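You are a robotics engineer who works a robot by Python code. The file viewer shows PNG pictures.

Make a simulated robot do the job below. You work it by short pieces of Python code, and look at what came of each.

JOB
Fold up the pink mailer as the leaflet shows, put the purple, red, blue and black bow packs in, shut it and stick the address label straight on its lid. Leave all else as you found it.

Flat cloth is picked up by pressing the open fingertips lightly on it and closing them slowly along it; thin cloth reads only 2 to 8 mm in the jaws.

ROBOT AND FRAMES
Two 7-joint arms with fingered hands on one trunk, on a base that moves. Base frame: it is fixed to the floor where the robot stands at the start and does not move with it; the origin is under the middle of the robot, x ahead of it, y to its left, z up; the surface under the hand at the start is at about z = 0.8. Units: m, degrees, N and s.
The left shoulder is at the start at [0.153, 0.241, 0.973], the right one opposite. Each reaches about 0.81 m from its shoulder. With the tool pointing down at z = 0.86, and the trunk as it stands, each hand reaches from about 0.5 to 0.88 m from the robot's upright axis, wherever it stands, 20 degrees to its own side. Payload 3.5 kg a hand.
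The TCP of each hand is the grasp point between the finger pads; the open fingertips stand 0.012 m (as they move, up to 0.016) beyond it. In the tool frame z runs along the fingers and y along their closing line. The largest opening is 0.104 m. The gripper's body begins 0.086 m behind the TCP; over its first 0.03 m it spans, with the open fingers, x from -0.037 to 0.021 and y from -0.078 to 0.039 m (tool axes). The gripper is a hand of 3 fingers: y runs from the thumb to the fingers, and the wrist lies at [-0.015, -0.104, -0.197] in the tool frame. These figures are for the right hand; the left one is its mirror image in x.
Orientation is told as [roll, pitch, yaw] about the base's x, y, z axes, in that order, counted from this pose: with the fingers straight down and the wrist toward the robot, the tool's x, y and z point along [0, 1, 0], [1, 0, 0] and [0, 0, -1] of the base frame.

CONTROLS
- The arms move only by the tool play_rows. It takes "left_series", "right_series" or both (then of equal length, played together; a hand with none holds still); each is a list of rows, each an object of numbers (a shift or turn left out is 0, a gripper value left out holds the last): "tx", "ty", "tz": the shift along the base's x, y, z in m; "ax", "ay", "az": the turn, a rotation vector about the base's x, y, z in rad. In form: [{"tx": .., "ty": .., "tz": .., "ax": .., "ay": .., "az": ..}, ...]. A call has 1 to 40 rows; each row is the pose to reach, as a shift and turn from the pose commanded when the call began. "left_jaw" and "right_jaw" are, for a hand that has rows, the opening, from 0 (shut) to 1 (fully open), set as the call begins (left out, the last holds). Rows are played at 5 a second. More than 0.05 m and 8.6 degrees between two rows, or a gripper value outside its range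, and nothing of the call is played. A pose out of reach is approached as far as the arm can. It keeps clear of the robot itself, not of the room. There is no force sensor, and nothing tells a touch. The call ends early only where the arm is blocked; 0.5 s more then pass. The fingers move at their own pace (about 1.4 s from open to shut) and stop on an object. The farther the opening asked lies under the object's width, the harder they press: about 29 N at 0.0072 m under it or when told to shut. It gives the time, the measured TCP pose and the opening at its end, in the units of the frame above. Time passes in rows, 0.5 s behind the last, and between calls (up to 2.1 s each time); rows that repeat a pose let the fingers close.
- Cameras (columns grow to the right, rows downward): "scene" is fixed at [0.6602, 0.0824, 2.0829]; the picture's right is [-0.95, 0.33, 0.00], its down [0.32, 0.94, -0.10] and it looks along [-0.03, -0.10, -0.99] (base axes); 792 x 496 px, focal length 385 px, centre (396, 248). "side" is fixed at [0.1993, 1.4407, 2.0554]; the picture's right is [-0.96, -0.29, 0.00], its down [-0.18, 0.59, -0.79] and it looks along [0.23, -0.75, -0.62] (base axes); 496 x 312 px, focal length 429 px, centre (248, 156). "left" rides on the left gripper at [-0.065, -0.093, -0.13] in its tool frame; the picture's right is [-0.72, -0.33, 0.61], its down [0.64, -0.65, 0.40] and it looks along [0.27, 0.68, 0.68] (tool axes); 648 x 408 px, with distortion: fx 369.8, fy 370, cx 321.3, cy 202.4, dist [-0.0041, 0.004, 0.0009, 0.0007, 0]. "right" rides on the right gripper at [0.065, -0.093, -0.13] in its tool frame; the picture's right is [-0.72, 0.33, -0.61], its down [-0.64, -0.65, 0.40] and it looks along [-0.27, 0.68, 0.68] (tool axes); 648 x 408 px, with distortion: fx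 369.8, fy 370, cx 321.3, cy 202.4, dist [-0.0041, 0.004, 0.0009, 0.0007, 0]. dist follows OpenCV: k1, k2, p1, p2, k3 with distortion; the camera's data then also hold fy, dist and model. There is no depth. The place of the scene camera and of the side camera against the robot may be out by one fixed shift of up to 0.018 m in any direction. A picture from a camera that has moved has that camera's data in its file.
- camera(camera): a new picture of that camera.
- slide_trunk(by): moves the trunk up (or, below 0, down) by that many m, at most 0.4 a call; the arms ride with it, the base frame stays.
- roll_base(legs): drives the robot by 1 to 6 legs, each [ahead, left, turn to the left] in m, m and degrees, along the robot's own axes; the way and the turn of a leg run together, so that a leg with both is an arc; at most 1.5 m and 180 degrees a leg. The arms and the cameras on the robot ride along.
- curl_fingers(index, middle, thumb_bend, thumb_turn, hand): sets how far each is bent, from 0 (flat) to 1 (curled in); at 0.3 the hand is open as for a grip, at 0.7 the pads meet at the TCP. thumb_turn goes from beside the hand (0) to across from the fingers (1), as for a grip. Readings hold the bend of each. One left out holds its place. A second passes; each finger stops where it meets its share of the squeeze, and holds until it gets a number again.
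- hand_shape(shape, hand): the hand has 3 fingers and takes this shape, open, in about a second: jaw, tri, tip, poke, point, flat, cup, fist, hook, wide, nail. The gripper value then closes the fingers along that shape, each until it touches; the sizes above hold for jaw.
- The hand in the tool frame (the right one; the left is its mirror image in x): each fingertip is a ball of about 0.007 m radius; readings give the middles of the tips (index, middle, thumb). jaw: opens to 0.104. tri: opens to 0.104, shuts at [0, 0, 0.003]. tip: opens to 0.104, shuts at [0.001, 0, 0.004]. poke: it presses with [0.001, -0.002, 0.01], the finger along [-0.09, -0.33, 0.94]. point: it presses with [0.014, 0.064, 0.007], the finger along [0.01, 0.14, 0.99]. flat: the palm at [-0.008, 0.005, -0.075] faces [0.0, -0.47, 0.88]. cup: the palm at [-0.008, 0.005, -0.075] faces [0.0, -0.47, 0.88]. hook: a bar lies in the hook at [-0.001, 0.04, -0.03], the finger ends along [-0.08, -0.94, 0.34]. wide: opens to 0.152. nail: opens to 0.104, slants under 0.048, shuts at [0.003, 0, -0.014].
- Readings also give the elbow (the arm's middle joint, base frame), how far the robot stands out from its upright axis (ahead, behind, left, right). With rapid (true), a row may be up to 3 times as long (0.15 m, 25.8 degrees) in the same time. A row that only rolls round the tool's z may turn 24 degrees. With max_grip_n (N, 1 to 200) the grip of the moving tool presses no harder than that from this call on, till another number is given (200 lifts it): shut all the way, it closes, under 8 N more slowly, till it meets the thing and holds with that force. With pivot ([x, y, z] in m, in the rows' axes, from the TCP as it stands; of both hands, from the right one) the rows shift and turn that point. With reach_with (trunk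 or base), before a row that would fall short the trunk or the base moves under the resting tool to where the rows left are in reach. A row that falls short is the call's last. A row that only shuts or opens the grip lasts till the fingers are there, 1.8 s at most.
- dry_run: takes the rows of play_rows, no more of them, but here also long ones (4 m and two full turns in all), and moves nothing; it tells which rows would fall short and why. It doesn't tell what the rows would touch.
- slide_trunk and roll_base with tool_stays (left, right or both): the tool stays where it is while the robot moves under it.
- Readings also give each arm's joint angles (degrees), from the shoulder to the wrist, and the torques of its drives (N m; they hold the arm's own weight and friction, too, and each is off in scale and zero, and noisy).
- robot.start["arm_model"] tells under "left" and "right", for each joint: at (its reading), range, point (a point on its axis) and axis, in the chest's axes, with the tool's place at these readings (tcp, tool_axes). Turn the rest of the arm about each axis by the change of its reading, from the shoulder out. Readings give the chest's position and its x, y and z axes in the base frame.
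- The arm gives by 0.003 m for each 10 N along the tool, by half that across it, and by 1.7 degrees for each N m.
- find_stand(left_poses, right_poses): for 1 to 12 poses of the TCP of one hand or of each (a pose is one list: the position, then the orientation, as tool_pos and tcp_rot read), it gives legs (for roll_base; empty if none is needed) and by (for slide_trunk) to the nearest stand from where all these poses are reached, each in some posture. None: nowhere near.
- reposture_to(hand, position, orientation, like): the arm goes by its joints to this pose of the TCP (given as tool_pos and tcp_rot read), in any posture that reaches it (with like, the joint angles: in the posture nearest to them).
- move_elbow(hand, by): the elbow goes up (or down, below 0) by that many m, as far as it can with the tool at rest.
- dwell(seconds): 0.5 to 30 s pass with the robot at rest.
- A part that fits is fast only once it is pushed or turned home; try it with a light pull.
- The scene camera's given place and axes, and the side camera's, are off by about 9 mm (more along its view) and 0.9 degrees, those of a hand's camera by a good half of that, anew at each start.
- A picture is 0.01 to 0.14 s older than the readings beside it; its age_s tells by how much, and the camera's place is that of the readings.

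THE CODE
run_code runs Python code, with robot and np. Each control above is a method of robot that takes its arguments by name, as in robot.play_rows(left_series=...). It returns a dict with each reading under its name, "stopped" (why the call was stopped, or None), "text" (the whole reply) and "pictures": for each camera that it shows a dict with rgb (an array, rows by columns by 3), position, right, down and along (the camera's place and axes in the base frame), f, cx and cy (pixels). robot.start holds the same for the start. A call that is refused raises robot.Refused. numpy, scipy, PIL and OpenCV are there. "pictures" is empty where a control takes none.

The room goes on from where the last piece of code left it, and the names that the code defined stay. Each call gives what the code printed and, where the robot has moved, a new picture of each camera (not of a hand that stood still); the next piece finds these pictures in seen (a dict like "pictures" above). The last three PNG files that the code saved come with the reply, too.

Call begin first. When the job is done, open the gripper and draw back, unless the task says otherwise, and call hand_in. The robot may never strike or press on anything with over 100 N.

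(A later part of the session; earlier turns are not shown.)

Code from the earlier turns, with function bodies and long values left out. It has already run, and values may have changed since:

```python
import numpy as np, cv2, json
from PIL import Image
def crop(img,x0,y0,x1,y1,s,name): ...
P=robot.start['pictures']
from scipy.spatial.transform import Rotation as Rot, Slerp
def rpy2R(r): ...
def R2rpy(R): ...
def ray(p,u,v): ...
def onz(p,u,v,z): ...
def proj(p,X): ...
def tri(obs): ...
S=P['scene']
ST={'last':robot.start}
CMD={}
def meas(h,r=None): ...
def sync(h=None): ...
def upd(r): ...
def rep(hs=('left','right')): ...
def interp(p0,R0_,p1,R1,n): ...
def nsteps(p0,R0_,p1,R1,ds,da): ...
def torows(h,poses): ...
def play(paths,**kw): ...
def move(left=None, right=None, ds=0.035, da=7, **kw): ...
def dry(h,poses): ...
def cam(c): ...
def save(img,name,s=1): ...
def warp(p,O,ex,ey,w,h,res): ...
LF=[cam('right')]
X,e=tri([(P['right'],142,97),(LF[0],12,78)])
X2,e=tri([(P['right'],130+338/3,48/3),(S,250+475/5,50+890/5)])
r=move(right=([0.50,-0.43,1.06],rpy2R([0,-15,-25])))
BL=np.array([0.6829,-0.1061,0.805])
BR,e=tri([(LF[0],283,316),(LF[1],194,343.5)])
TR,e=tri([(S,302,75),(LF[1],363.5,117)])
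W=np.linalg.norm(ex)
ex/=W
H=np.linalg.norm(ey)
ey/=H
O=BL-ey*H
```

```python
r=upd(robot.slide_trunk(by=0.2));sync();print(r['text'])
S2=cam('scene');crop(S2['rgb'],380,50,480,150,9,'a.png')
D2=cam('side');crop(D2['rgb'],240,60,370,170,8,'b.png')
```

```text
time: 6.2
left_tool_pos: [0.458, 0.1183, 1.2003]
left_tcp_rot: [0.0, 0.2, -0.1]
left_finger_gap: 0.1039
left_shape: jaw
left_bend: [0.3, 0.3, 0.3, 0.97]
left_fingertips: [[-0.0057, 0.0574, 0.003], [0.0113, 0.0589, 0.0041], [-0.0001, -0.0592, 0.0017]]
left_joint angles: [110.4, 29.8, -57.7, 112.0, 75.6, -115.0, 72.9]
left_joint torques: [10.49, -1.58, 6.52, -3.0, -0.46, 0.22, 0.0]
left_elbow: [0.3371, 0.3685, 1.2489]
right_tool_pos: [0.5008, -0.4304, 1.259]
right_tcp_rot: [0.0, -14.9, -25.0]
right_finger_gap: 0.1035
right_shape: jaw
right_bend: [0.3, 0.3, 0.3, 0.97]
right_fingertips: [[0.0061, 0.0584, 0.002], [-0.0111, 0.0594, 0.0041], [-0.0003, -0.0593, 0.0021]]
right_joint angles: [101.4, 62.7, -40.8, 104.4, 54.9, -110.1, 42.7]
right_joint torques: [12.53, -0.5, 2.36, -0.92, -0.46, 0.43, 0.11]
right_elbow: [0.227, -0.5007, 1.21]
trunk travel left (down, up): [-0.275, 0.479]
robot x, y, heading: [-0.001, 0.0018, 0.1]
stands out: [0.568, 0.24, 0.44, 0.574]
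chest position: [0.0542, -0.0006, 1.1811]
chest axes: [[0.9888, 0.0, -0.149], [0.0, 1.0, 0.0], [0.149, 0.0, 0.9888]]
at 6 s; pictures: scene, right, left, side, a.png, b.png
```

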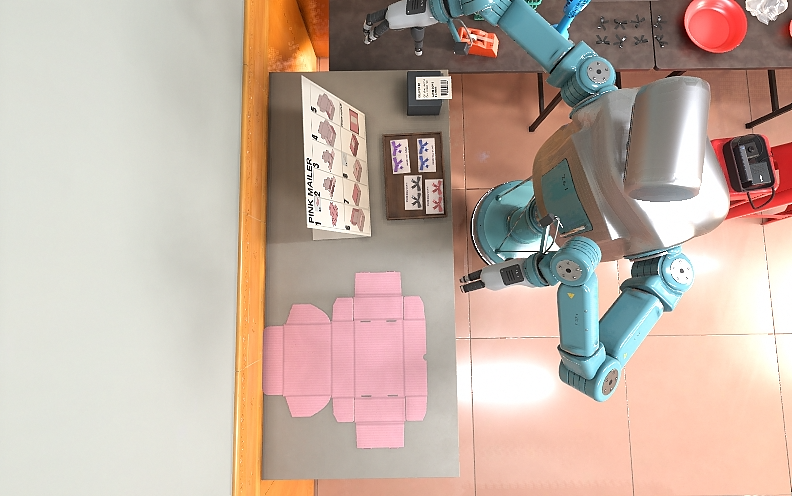

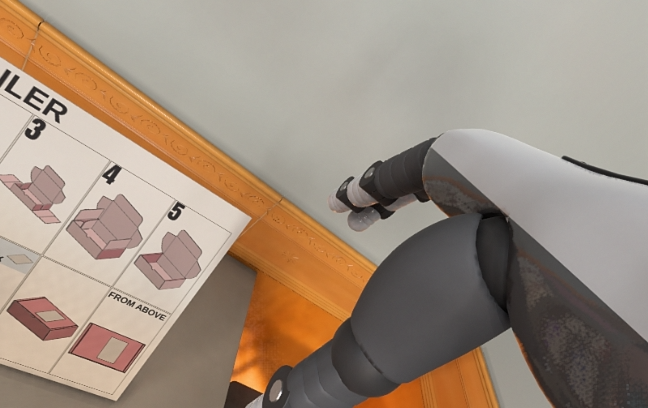

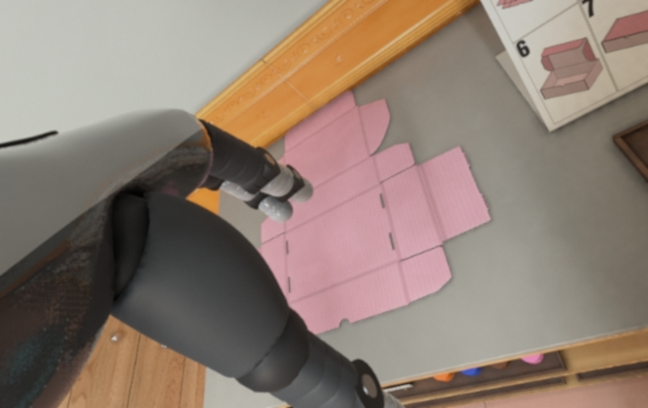

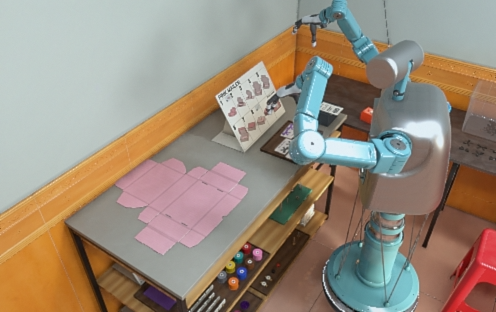

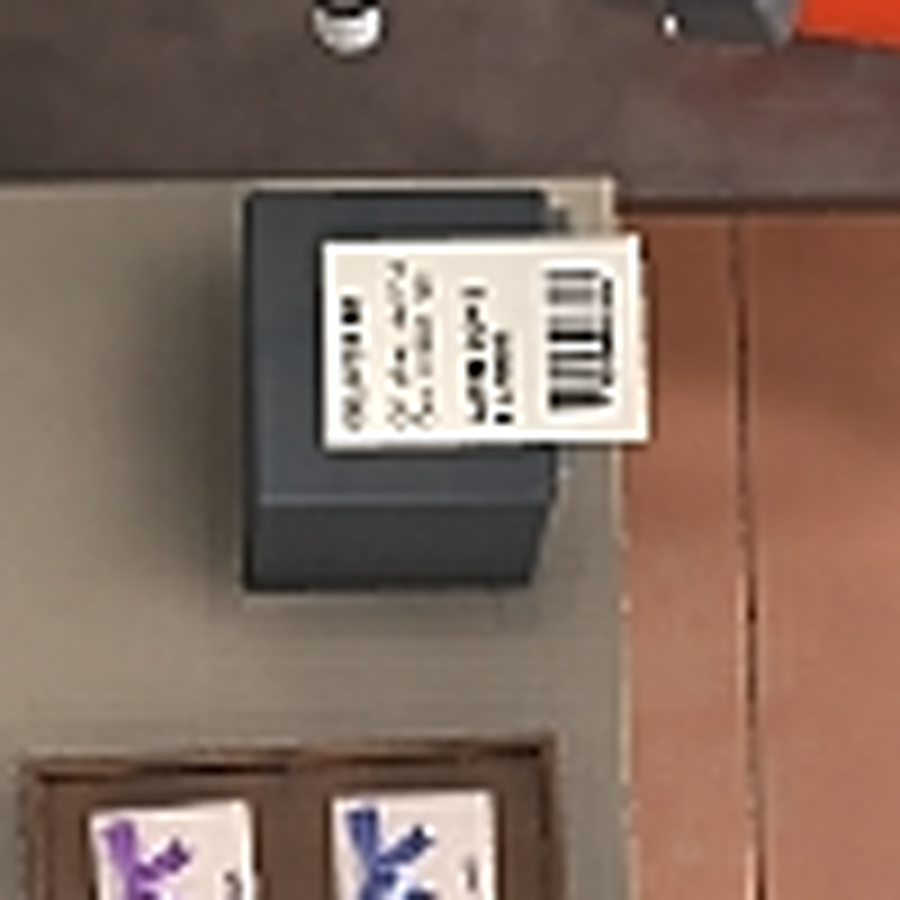

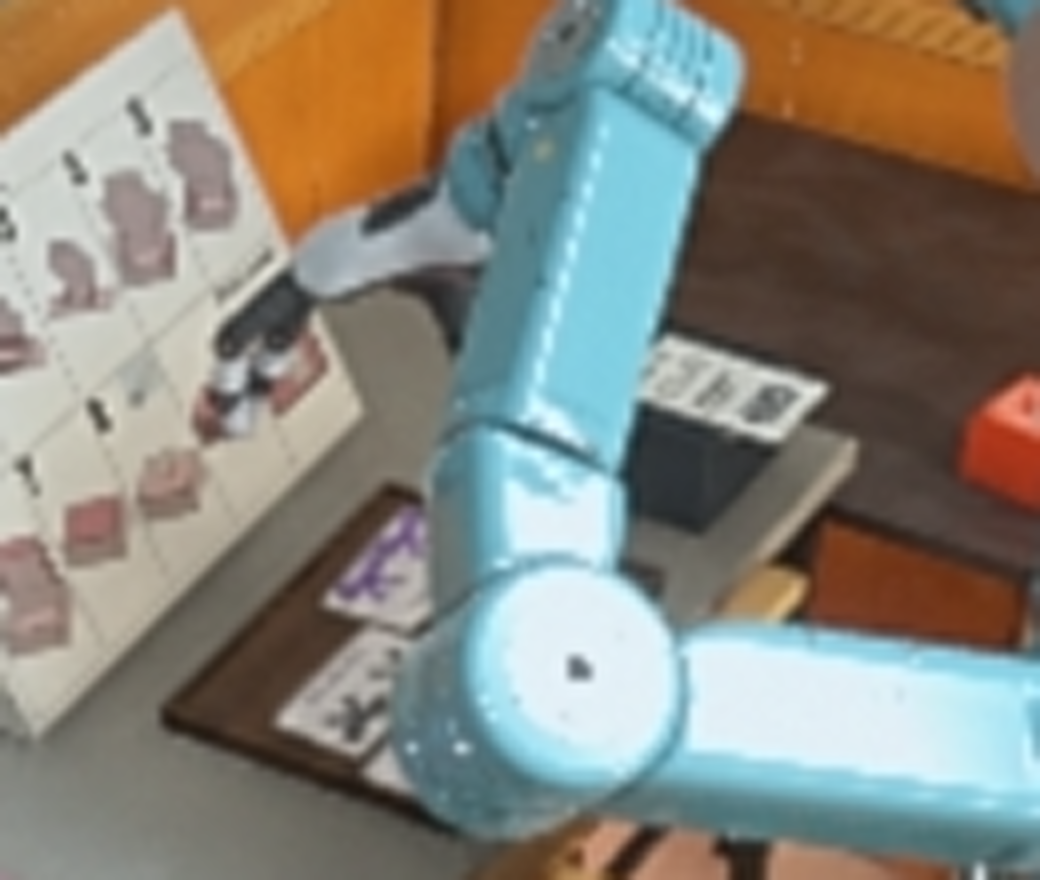

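```python
r=upd(robot.roll_base(legs=[[0,0,-18.5],[0.0,0.515,0]]));sync();print(r['text'])
```

```text
time: 10.4
left_tool_pos: [0.6279, 0.4616, 1.2021]
left_tcp_rot: [0.1, 0.0, -17.6]
left_finger_gap: 0.1039
left_shape: jaw
left_bend: [0.3, 0.3, 0.3, 0.97]
left_fingertips: [[-0.0057, 0.0574, 0.003], [0.0113, 0.0589, 0.0041], [-0.0001, -0.0592, 0.0017]]
left_joint angles: [110.5, 29.7, -57.6, 112.0, 75.7, -115.1, 72.9]
left_joint torques: [10.38, -1.45, 5.81, -2.73, -0.65, 0.15, 0.04]
left_elbow: [0.5913, 0.7365, 1.2506]
right_tool_pos: [0.5065, -0.0742, 1.2592]
right_tcp_rot: [0.0, -15.0, -42.6]
right_finger_gap: 0.1035
right_shape: jaw
right_bend: [0.3, 0.3, 0.3, 0.97]
right_fingertips: [[0.0061, 0.0584, 0.002], [-0.0111, 0.0594, 0.0041], [-0.0003, -0.0593, 0.0021]]
right_joint angles: [101.5, 62.6, -40.8, 104.5, 54.9, -110.1, 42.8]
right_joint torques: [11.37, -0.11, 2.61, -0.76, -0.32, 0.6, 0.12]
right_elbow: [0.224, -0.056, 1.206]
trunk travel left (down, up): [-0.275, 0.48]
robot x, y, heading: [0.1586, 0.4875, -17.6]
stands out: [0.568, 0.24, 0.439, 0.575]
chest position: [0.2085, 0.4706, 1.1808]
chest axes: [[0.9427, -0.2986, -0.1486], [0.3021, 0.9533, 0.001], [0.1414, -0.0458, 0.9889]]
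at 10 s; pictures: scene, right, left, side
```

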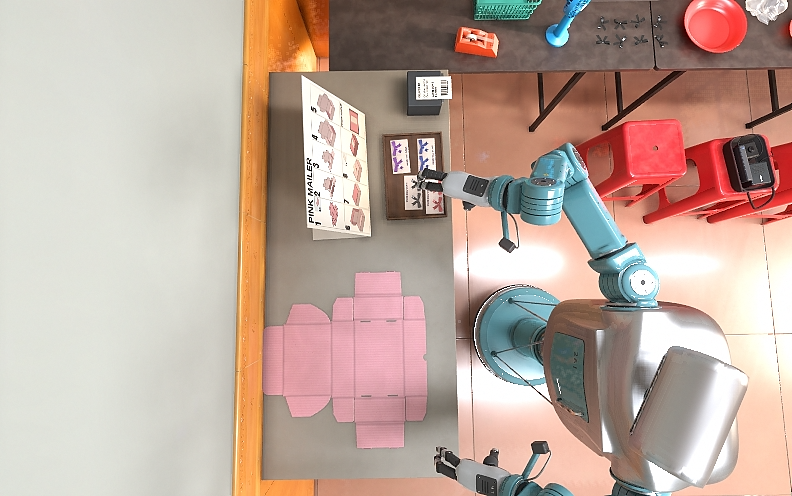

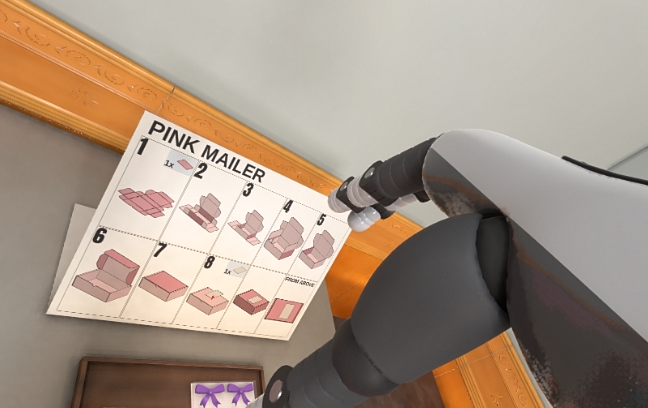

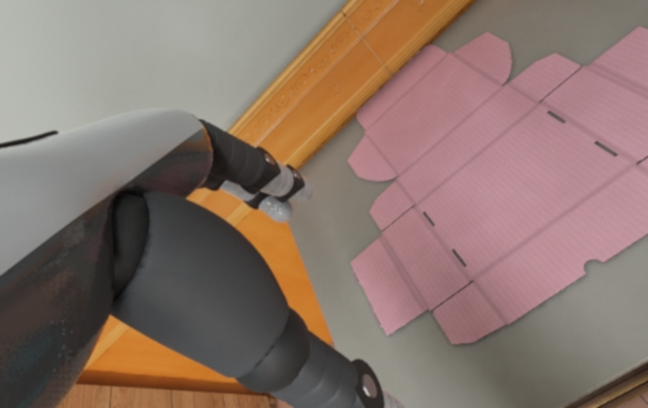

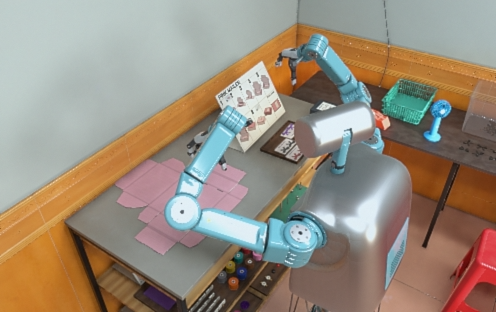

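```python
TH=-18.4
RT=Rot.from_euler('z',TH,degrees=True).as_matrix()   # table->base
def meas(h,r=None):
    r=r or ST['last']; return RT.T@np.array(r[h+'_tool_pos'],float),RT.T@rpy2R(r[h+'_tcp_rot'])
def torows(h,poses):
    p0,Rc=CMD[h];rows=[]
    for p,R in poses:
        d=RT@(p-p0);a=RT@Rot.from_matrix(R@Rc.T).as_rotvec()
        rows.append(dict(tx=float(d[0]),ty=float(d[1]),tz=float(d[2]),ax=float(a[0]),ay=float(a[1]),az=float(a[2])))
    return rows
def tcam(p):
    q=dict(p)
    for k in ('position','right','down','along'): q[k]=RT.T@np.array(p[k],float)
    return q
def cam(c): return tcam(robot.camera(camera=c)['pictures'][c])
def rep(hs=('left','right')):
    r=ST['last']
    for h in hs:
        p,R=meas(h)
        print(h,'pos',p,'rpy',R2rpy(R).round(1),'gap',r[h+'_finger_gap'],'err',(p-CMD[h][0]).round(4),'aerr',np.degrees(Rot.from_matrix(R@CMD[h][1].T).as_rotvec()).round(1),'\n   q',r[h+'_joint angles'],'elb',RT.T@r[h+'_elbow'],'bend',r[h+'_bend'])
def tips(h):
    p,R=meas(h);return p+np.array(ST['last'][h+'_fingertips'])@R.T
sync()
AM=robot.start['arm_model']
def chest():
    r=ST['last'];return RT.T@np.array(r['chest position']),RT.T@np.array(r['chest axes']).T
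def fk(h,q,ch=None,full=False):
    m=AM[h];R=np.eye(3);t=np.zeros(3);pts=[];axs=[]
    for i in range(7):
        a=np.array(m['axis'][i]);a=a/np.linalg.norm(a);c=np.array(m['point'][i])
        pts.append(R@c+t);axs.append(R@a)
        Ri=Rot.from_rotvec(a*np.radians(q[i]-m['at'][i])).as_matrix()
        t=R@(c-Ri@c)+t;R=R@Ri
    cp,cR=ch or chest()
    p=cp+cR@(R@np.array(m['tcp'])+t);Rt=cR@R@np.array(m['tool_axes']).T
    if full: return p,Rt,cp+np.array(pts)@cR.T,np.array(axs)@cR.T
    return p,Rt
for h in ('left','right'):
    p,R=fk(h,ST['last'][h+'_joint angles']);print(p,meas(h)[0],R2rpy(R),R2rpy(meas(h)[1]))
print(chest())
r=move(left=([0.55,0.70,1.05],rpy2R([0,0,-10])),right=([0.55,0.33,1.05],rpy2R([0,0,10])))
rep()
A={c:cam(c) for c in ('left','right','scene','side')}
```

```text
[0.4505 0.6361 1.2025] [0.4501 0.6362 1.2021] [0.0582 0.1139 0.818 ] [0.1 0.  0.8]
[0.5038 0.0891 1.2601] [0.504  0.0895 1.2592] [  0.0814 -14.9789 -24.1671] [ -0.  -15.  -24.2]
(array([0.0493, 0.5124, 1.1808]), array([[ 0.9888, -0.0143,  0.1486],
       [ 0.0142,  0.9999,  0.0012],
       [-0.1486,  0.001 ,  0.9889]]))
left pos [0.5494 0.7018 1.052 ] rpy [ 0.1  0.  -9.8] gap 0.1039 err [-0.0006  0.0018  0.002 ] aerr [ 0.1 -0.   0.2] 
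   q [96.1, 45.9, -73.6, 107.4, 64.5, -80.4, 49.7] elb [0.2906 0.9557 1.1757] bend [0.3, 0.3, 0.3, 0.97]
right pos [0.5468 0.3327 1.0508] rpy [-0.2 -0.1  9.8] gap 0.1035 err [-0.0032  0.0027  0.0008] aerr [-0.2 -0.1 -0.2] 
   q [83.1, 43.4, -56.3, 109.6, 57.6, -90.8, 46.3] elb [0.3066 0.0866 1.1324] bend [0.3, 0.3, 0.3, 0.97]
at 13 s; pictures: scene, right, left, side
```

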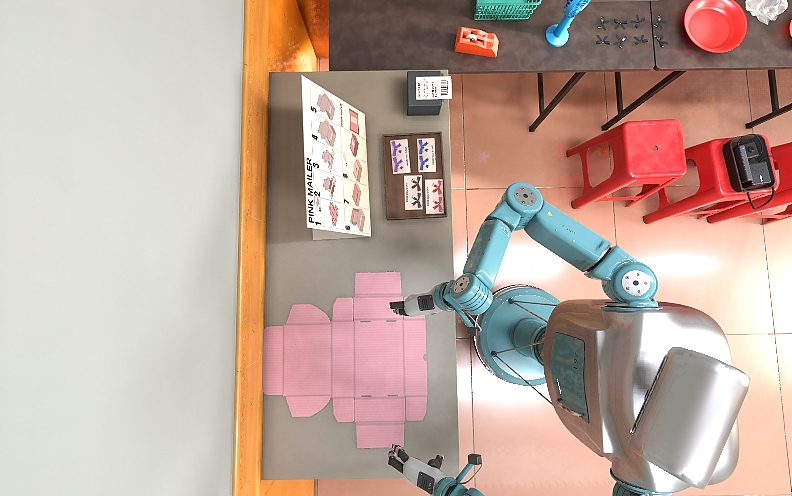

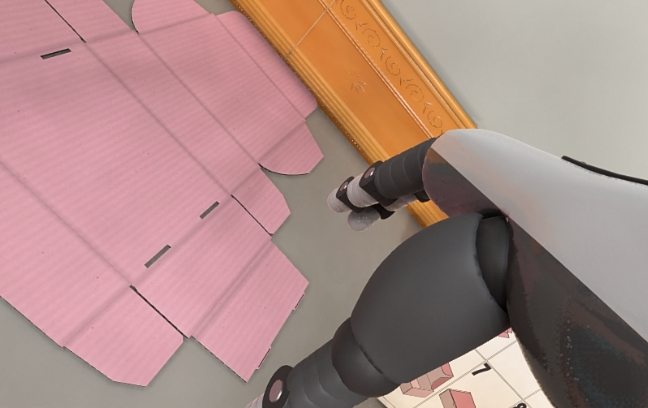

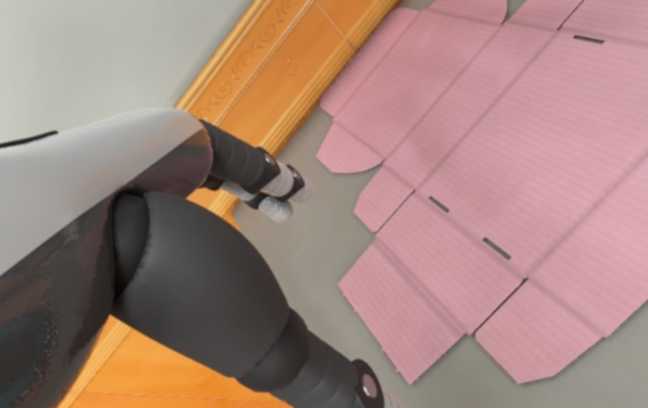

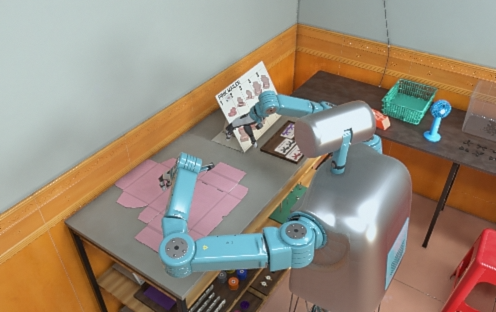

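```python
def snap(cs=('left','right')):
    out={}
    for c in cs:
        r=robot.camera(camera=c);p=tcam(r['pictures'][c]);out[c]=p
    return out
CAL=[A]
def mir(p,r): return ([p[0],1.03-p[1],p[2]],rpy2R([-r[0],r[1],-r[2]]))
for p,r in [([0.58,0.36,0.95],[0,0,0]),([0.66,0.33,1.0],[0,20,35]),([0.60,0.40,1.08],[-15,15,-10]),([0.55,0.33,0.93],[15,-10,20])]:
    sync();move(right=(p,rpy2R(r)),left=mir(p,r))
    CAL.append(snap())
rep()
save(np.vstack([np.hstack([c['left']['rgb'],c['right']['rgb']]) for c in CAL[1:]]),'a.png')
```

```text
STOPPED: stopped in row 7 (right hand): the arm was blocked; the commanded pose is now the measured one
left pos [0.5501 0.6995 0.9281] rpy [-14.8  -9.8 -20.5] gap 0.1039 err [ 0.0001 -0.0005 -0.0019] aerr [ 0.3  0.1 -0.5] 
   q [77.5, 56.8, -78.9, 106.5, 63.1, -39.6, 38.4] elb [0.2402 0.9974 1.1154] bend [0.3, 0.3, 0.3, 0.97]
right pos [0.5483 0.3311 0.9285] rpy [ 14.8 -10.   20.1] gap 0.1036 err [-0.0017  0.0011 -0.0015] aerr [-0.2 -0.1  0.1] 
   q [62.8, 57.1, -60.4, 109.2, 60.1, -46.7, 35.3] elb [0.2373 0.0373 1.0828] bend [0.3, 0.3, 0.3, 0.97]
at 20 s; pictures: scene, right, left, side, a.png
```

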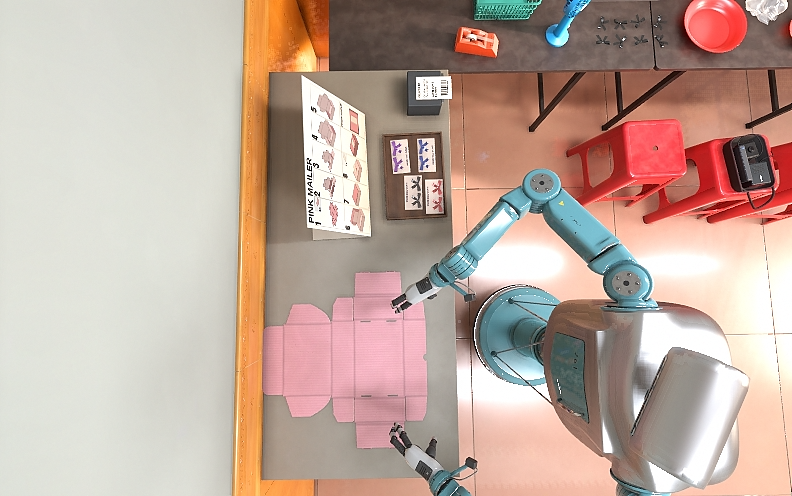

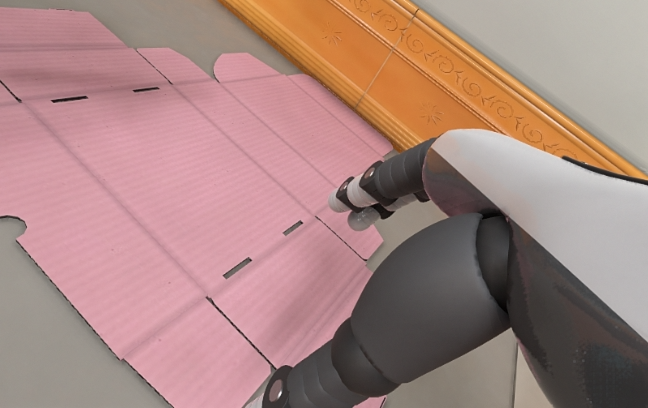

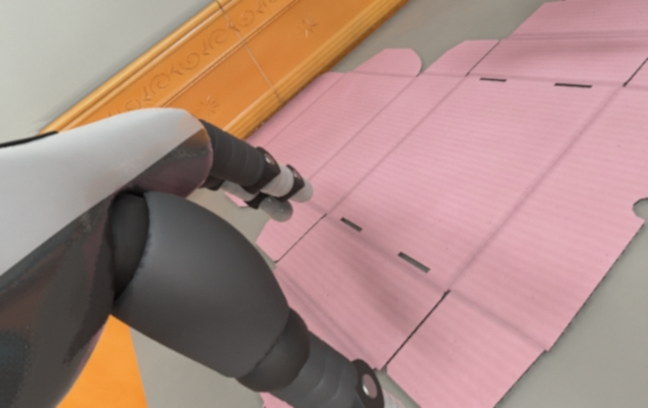

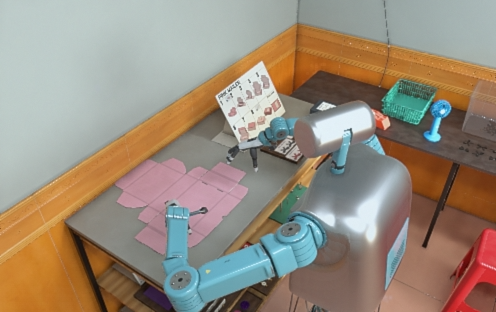

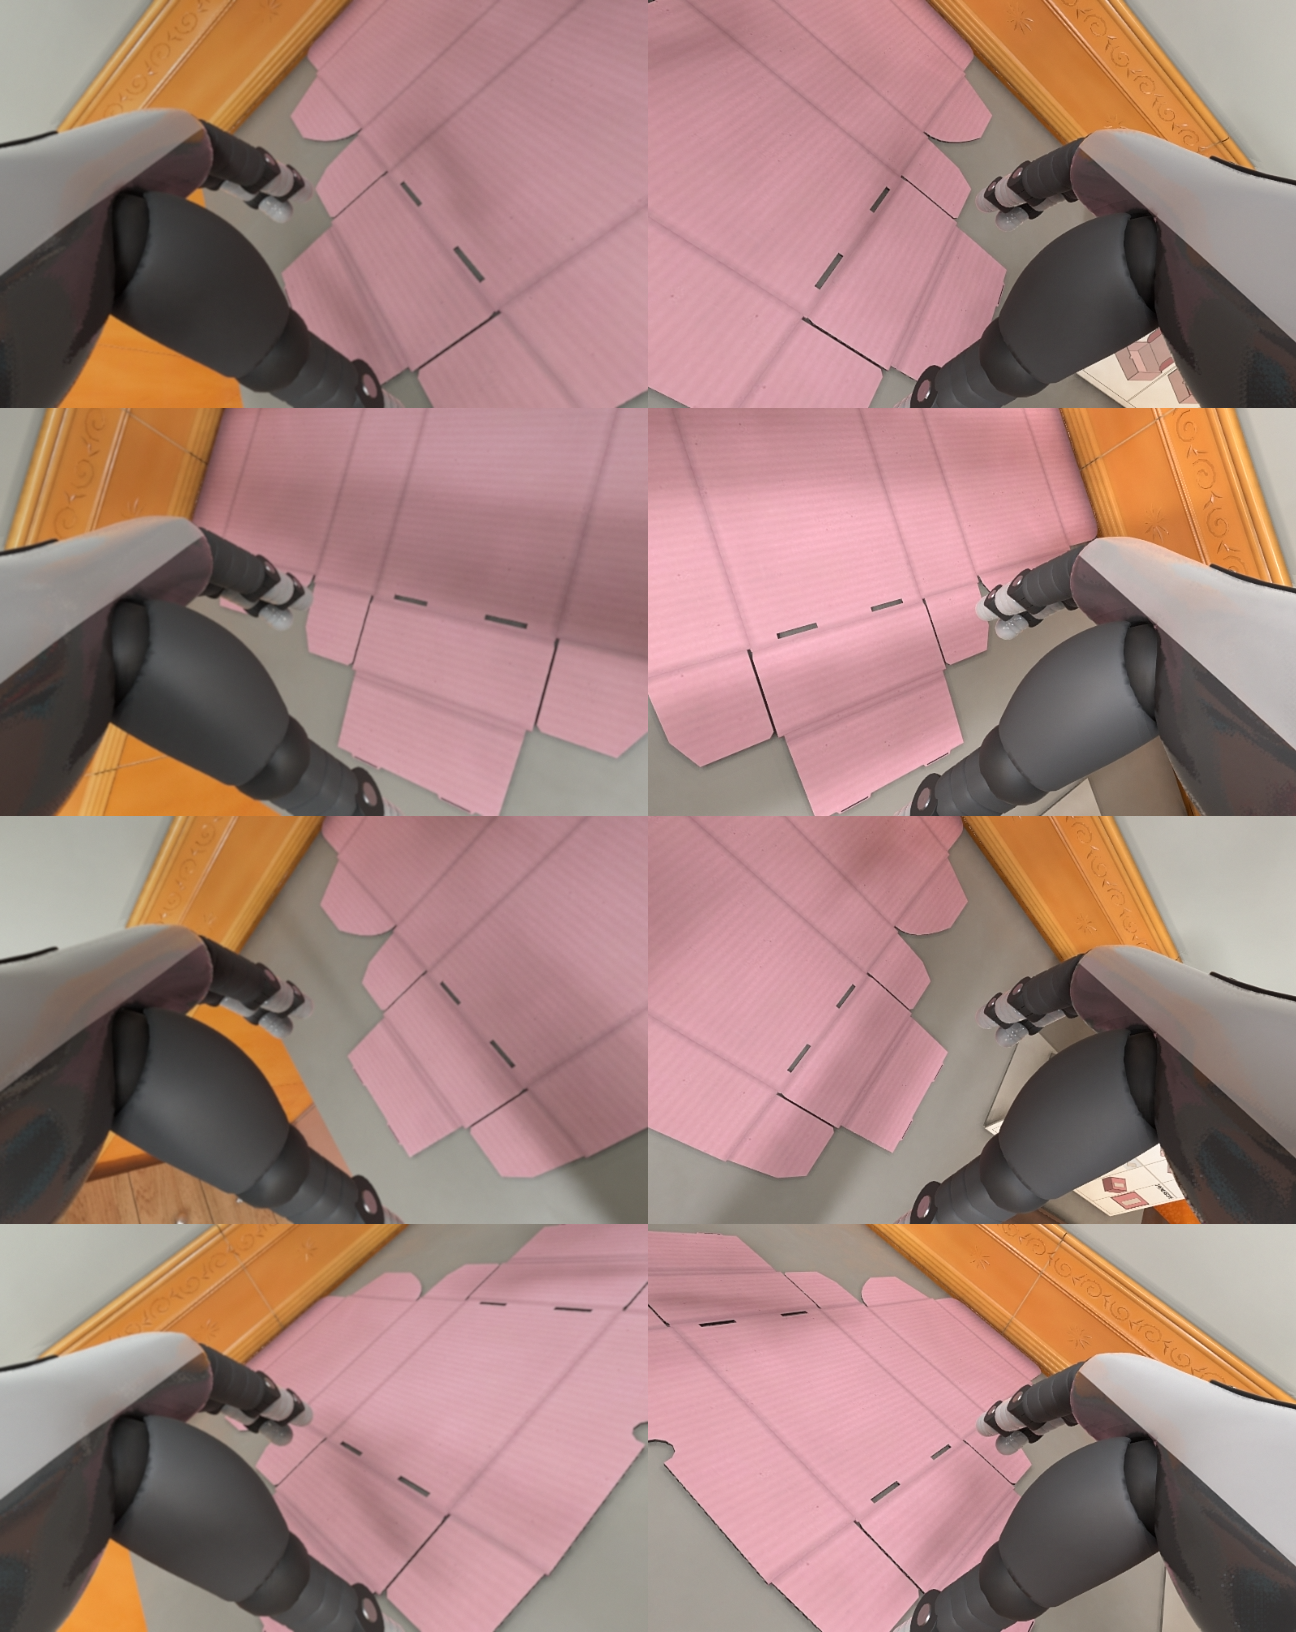

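```python
for c in CAL: print(c['left']['position'],c['right']['position'],np.linalg.norm(c['left']['position']-c['right']['position']))
def topview(p,u0,u1,v0,v1,res=0.0005,z=0.803):
    return warp(p,[u1,v1,z],[0,-1,0],[-1,0,0],v1-v0,u1-u0,res)
save(np.hstack([topview(CAL[0]['left'],0.48,1.05,0.5,0.85),topview(CAL[0]['right'],0.48,1.05,0.2,0.5)]),'a.png')
save(np.hstack([topview(CAL[2]['left'],0.48,1.05,0.5,0.85),topview(CAL[2]['right'],0.48,1.05,0.2,0.5)]),'b.png')
```

```text
[0.4461 0.6553 1.18  ] [0.4442 0.3797 1.181 ] 0.2755998004353414
[0.4865 0.6087 1.0773] [0.491  0.422  1.0815] 0.18683599760217517
[0.5916 0.6708 1.1532] [0.5885 0.3596 1.154 ] 0.3112146686774259
[0.5549 0.5363 1.2077] [0.5545 0.494  1.2056] 0.04233320209953409
[0.4315 0.7126 1.0526] [0.4279 0.319  1.0522] 0.39368669014839713
at 20 s; pictures: a.png, b.png
```

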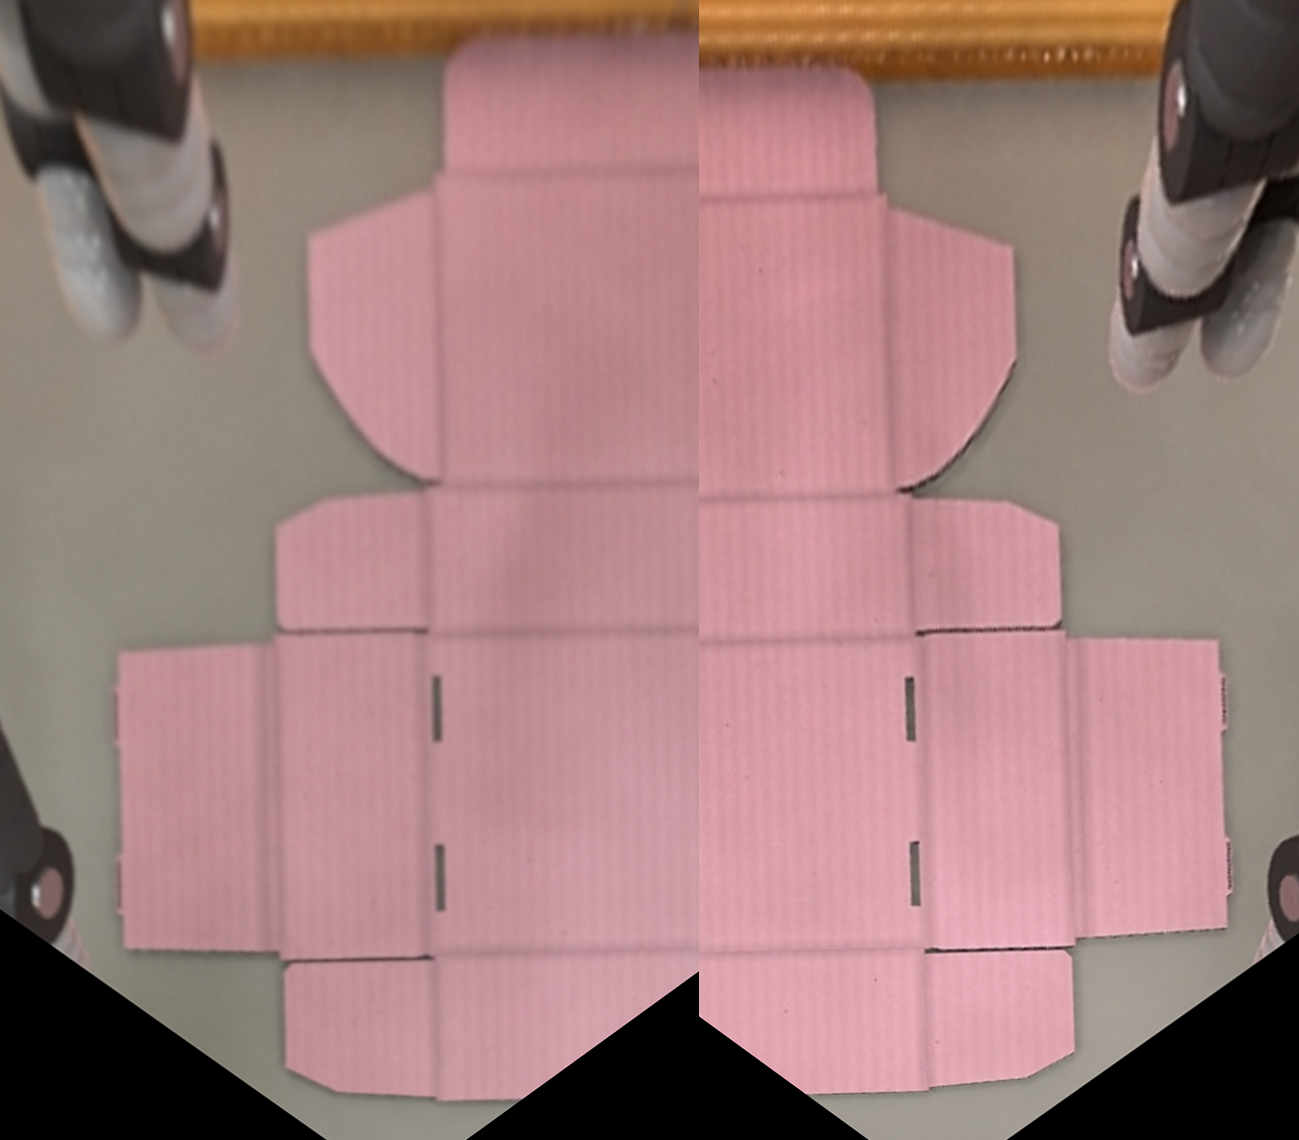

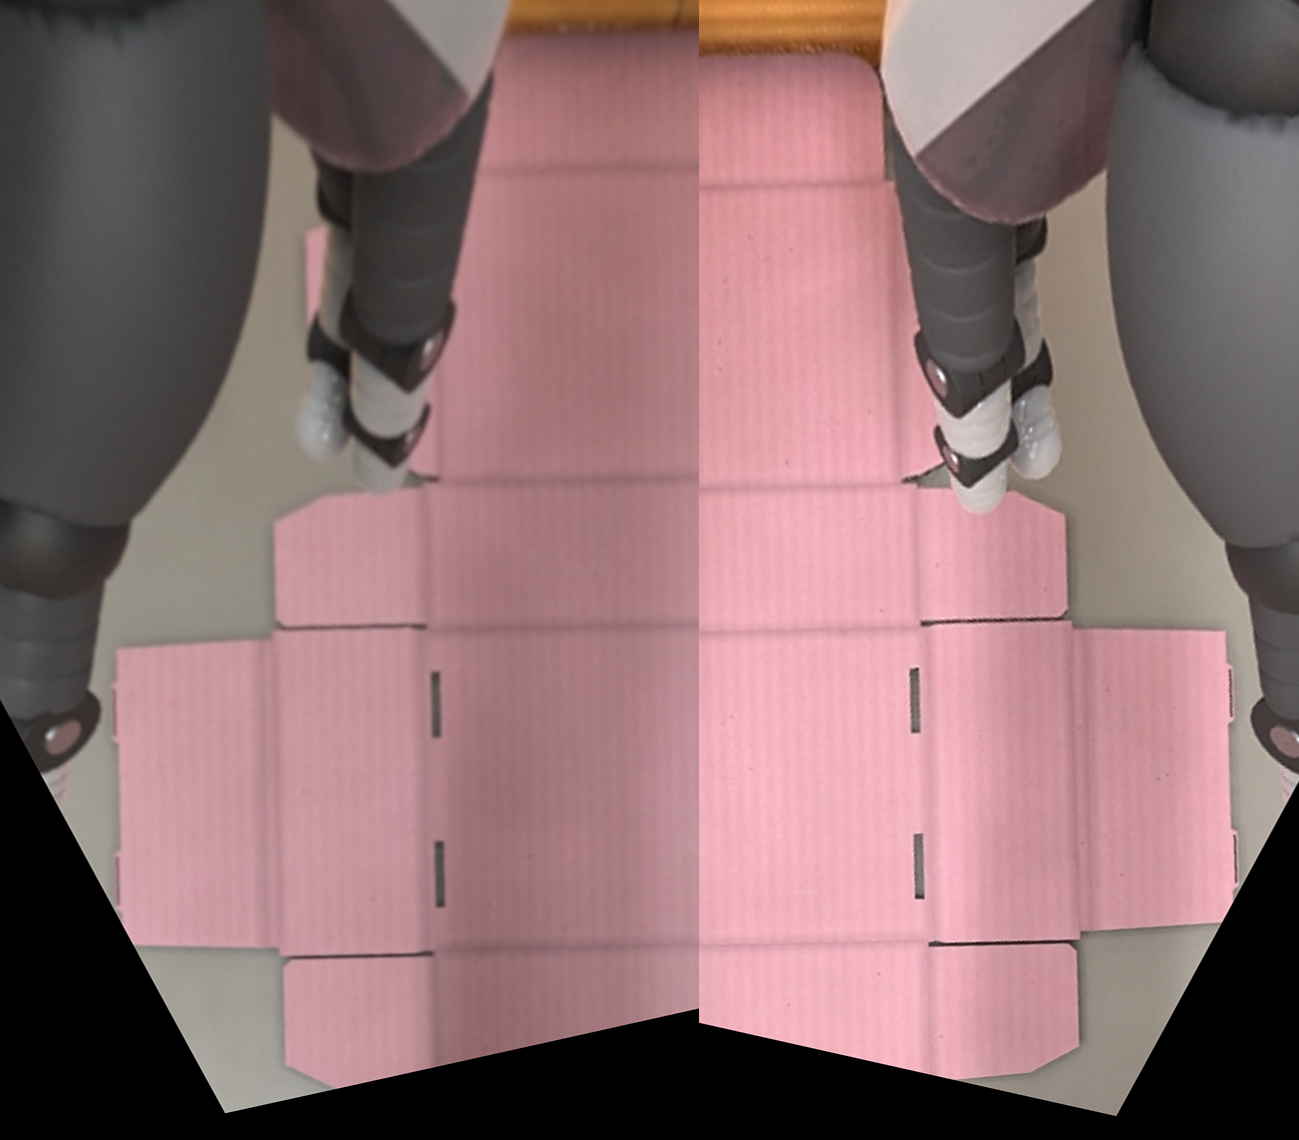

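```python
from scipy.optimize import least_squares
FL=[(436,708),(440,878),(120,653),(126,947),(278,635),(282,960),(428,630),(432,957),(310,240),(435,484),(277,525),(287,1067),(437,1098),(440,178)]
FR=[(909,708),(915,873),(1218,641),(1227,928),(1064,630),(1074,945),(917,632),(926,949),(1013,248),(903,490),(1058,525),(1074,1050),(929,1089),(882,197)]
feat=[(np.array([1.05-y*.0005,0.85-x*.0005,0.803]),'left') for x,y in FL]+[(np.array([1.05-y*.0005,0.5-(x-699)*.0005,0.803]),'right') for x,y in FR]
def patch(p,X,r,res=0.0005):
    im=warp(p,[X[0]+r,X[1]+r,X[2]],[0,-1,0],[-1,0,0],2*r+res*1.01,2*r+res*1.01,res).astype(np.float32)
    return cv2.GaussianBlur(im,(0,0),1.2)
def pk(im): return (im[...,0]-im[...,1])/(im.sum(-1)/3+60)*200+0.35*im[...,0]
OBS=[]
pics=[(c[h],h) for c in CAL for h in ('left','right')]+[(tcam(P['left']),'left')]
for j,(X,h0) in enumerate(feat):
    T=pk(patch(CAL[0][h0],X,0.022 if j%14<2 else 0.014))
    for i,(p,h) in enumerate(pics):
        uv=proj(p,X)[0]
        if not(15<uv[0]<633 and 15<uv[1]<393): continue
        r=(0.022 if j%14<2 else 0.014)+0.016
        I=pk(patch(p,X,r));m=cv2.matchTemplate(I,T,cv2.TM_CCOEFF_NORMED)
        _,mx,_,(x,y)=cv2.minMaxLoc(m)
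        if mx<0.88 or x in(0,m.shape[1]-1) or y in (0,m.shape[0]-1): continue
        dx=0.5*(m[y,x-1]-m[y,x+1])/(m[y,x-1]-2*m[y,x]+m[y,x+1]);dy=0.5*(m[y-1,x]-m[y+1,x])/(m[y-1,x]-2*m[y,x]+m[y+1,x])
        c=(m.shape[0]-1)/2
        Y=X+np.array([-(y+dy-c),-(x+dx-c),0])*0.0005
        OBS.append((i,j,proj(p,Y)[0]))
print(len(OBS))
def corr(p,x):
    B=np.array([p['right'],p['down'],p['along']]).T
    q=dict(p);q['position']=p['position']+B@x[:3]
    B2=B@Rot.from_rotvec(x[3:6]).as_matrix()
    q['right'],q['down'],q['along']=B2.T
    return q
def res(x):
    cc={'left':x[:6],'right':x[6:12]};z=x[12];pts=np.c_[x[13:].reshape(-1,2),np.full(len(feat),z)]
    ps=[corr(p,cc[h]) for p,h in pics]
    r=[proj(ps[i],pts[j])[0]-uv for i,j,uv in OBS]
    return np.r_[np.ravel(r),x[:3]/0.004,x[3:6]/0.008,x[6:9]/0.004,x[9:12]/0.008]
x0=np.r_[np.zeros(12),0.803,np.array([f[0][:2] for f in feat]).ravel()]
so=least_squares(res,x0,loss='soft_l1',x_scale=0.01)
x=so.x;print(x[:13]);rr=res(x)[:-12].reshape(-1,2);print(np.median(np.linalg.norm(rr,axis=1)),np.sort(np.linalg.norm(rr,axis=1))[-10:])
PT=x[13:].reshape(-1,2);print(PT)
CC={'left':x[:6].copy(),'right':x[6:12].copy()}
```

```text
141
[ 0.0048 -0.0031  0.0054 -0.0084 -0.0029 -0.0019 -0.0015 -0.0014 -0.0007  0.0061  0.008   0.0014  0.8002]
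0.5997501725384817 [1.382  1.437  1.5487 2.0574 2.0981 2.2065 2.2926 2.5088 3.5953 6.7122]
[[0.6965 0.6311]
 [0.6124 0.6285]
 [0.723  0.7882]
 [0.5775 0.784 ]
 [0.7322 0.7101]
 [0.5712 0.7068]
 [0.7353 0.6352]
 [0.5733 0.6321]
 [0.9278 0.6953]
 [0.8073 0.6318]
 [0.7865 0.711 ]
 [0.5181 0.7037]
 [0.5036 0.629 ]
 [0.9585 0.6309]
 [0.7032 0.3969]
 [0.6193 0.3937]
 [0.7379 0.2396]
 [0.5915 0.2363]
 [0.7433 0.318 ]
 [0.5829 0.3132]
 [0.7423 0.393 ]
 [0.5808 0.3882]
 [0.9407 0.3431]
 [0.8152 0.3996]
 [0.7971 0.321 ]
 [0.5294 0.3136]
 [0.5096 0.3873]
 [0.9671 0.41  ]]
at 20 s; pictures: none, as the robot has not moved
```

```python
def cam(c):
    p=tcam(robot.camera(camera=c)['pictures'][c])
    return corr(p,CC[c]) if c in CC else p
def snap(cs=('left','right')): return {c:cam(c) for c in cs}
mid=(PT[:14]+PT[14:])/2;dv=(PT[:14]-PT[14:]).sum(0);yaw=np.arctan2(-dv[0],dv[1]);C0=(PT[0]+PT[1]+PT[14]+PT[15])/4
print(C0,np.degrees(yaw))
Rb=Rot.from_euler('z',yaw).as_matrix()
loc=(PT-C0)@Rb[:2,:2];print(np.c_[loc[:14],loc[14:]])
pr=corr(CAL[0]['right'],CC['right']);pl=corr(CAL[0]['left'],CC['left'])
im=warp(pr,np.r_[C0,0.8002]+Rb@[0.39,0.0,0],Rb@[0,-1,0],Rb@[-1,0,0],0.3,0.56,0.0004).copy()
for a in np.arange(-0.16,0.39,0.02):
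    y=int(round((0.39-a)/0.0004));cv2.line(im,(0,y),(12,y),(0,0,0),1);cv2.putText(im,'%.2f'%a,(14,y+4),0,0.4,(0,0,0),1)
save(im,'a.png')
pr=corr(CAL[4]['right'],CC['right'])
im=warp(pr,np.r_[C0,0.8002]+Rb@[0.1,0.15,0],Rb@[0,-1,0],Rb@[-1,0,0],0.4,0.28,0.0004).copy();save(im,'b.png')
# fixed cameras
for c in ('scene','side'):
    p=A[c] ; p=tcam(P[c]); ob=[]
    for j,(X,h0) in enumerate(feat):
        X=np.r_[PT[j],0.8002];p0=corr(CAL[0][h0],CC[h0])
        T=pk(cv2.GaussianBlur(patch(p0,X,0.024),(0,0),3));I=pk(patch(p,X,0.06))
        m=cv2.matchTemplate(I,T,cv2.TM_CCOEFF_NORMED);_,mx,_,(xx,yy)=cv2.minMaxLoc(m);cN=(m.shape[0]-1)/2
        Y=X+np.array([-(yy-cN),-(xx-cN),0])*0.0005
        if mx>0.85: ob.append((X,proj(p,Y)[0]))
    f=lambda x:np.r_[np.ravel([proj(corr(p,x),X)[0]-uv for X,uv in ob])/0.4,x[:3]/0.01,x[3:]/0.012]
    s=least_squares(f,np.zeros(6),loss='cauchy',x_scale=0.01);CC[c]=s.x
    print(c,len(ob),s.x,np.median(np.abs(f(s.x)[:-6]))*0.4)
```

```text
[0.6579 0.5126] 1.6867838891011375
[[ 0.0421  0.1174  0.0419 -0.117 ]
 [-0.042   0.1173 -0.042  -0.1177]
 [ 0.0733  0.2736  0.0719 -0.2752]
 [-0.0724  0.2737 -0.0745 -0.2742]
 [ 0.0801  0.1952  0.0797 -0.197 ]
 [-0.0809  0.1967 -0.0808 -0.197 ]
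 [ 0.081   0.1203  0.0809 -0.122 ]
 [-0.081   0.1219 -0.0807 -0.122 ]
 [ 0.2751  0.1747  0.2777 -0.1777]
 [ 0.1529  0.1148  0.154  -0.1176]
 [ 0.1345  0.1945  0.1336 -0.1956]
 [-0.1341  0.1951 -0.1343 -0.1951]
 [-0.1508  0.1209 -0.1519 -0.1208]
 [ 0.304   0.1094  0.3061 -0.1116]]
scene 28 [-0.005   0.0003  0.0172 -0.0025 -0.0003 -0.0195] 0.09751282289570895
side 25 [ 0.0023  0.001   0.0117 -0.     -0.0018  0.0032] 0.11776540492701315
at 20 s; pictures: a.png, b.png
```

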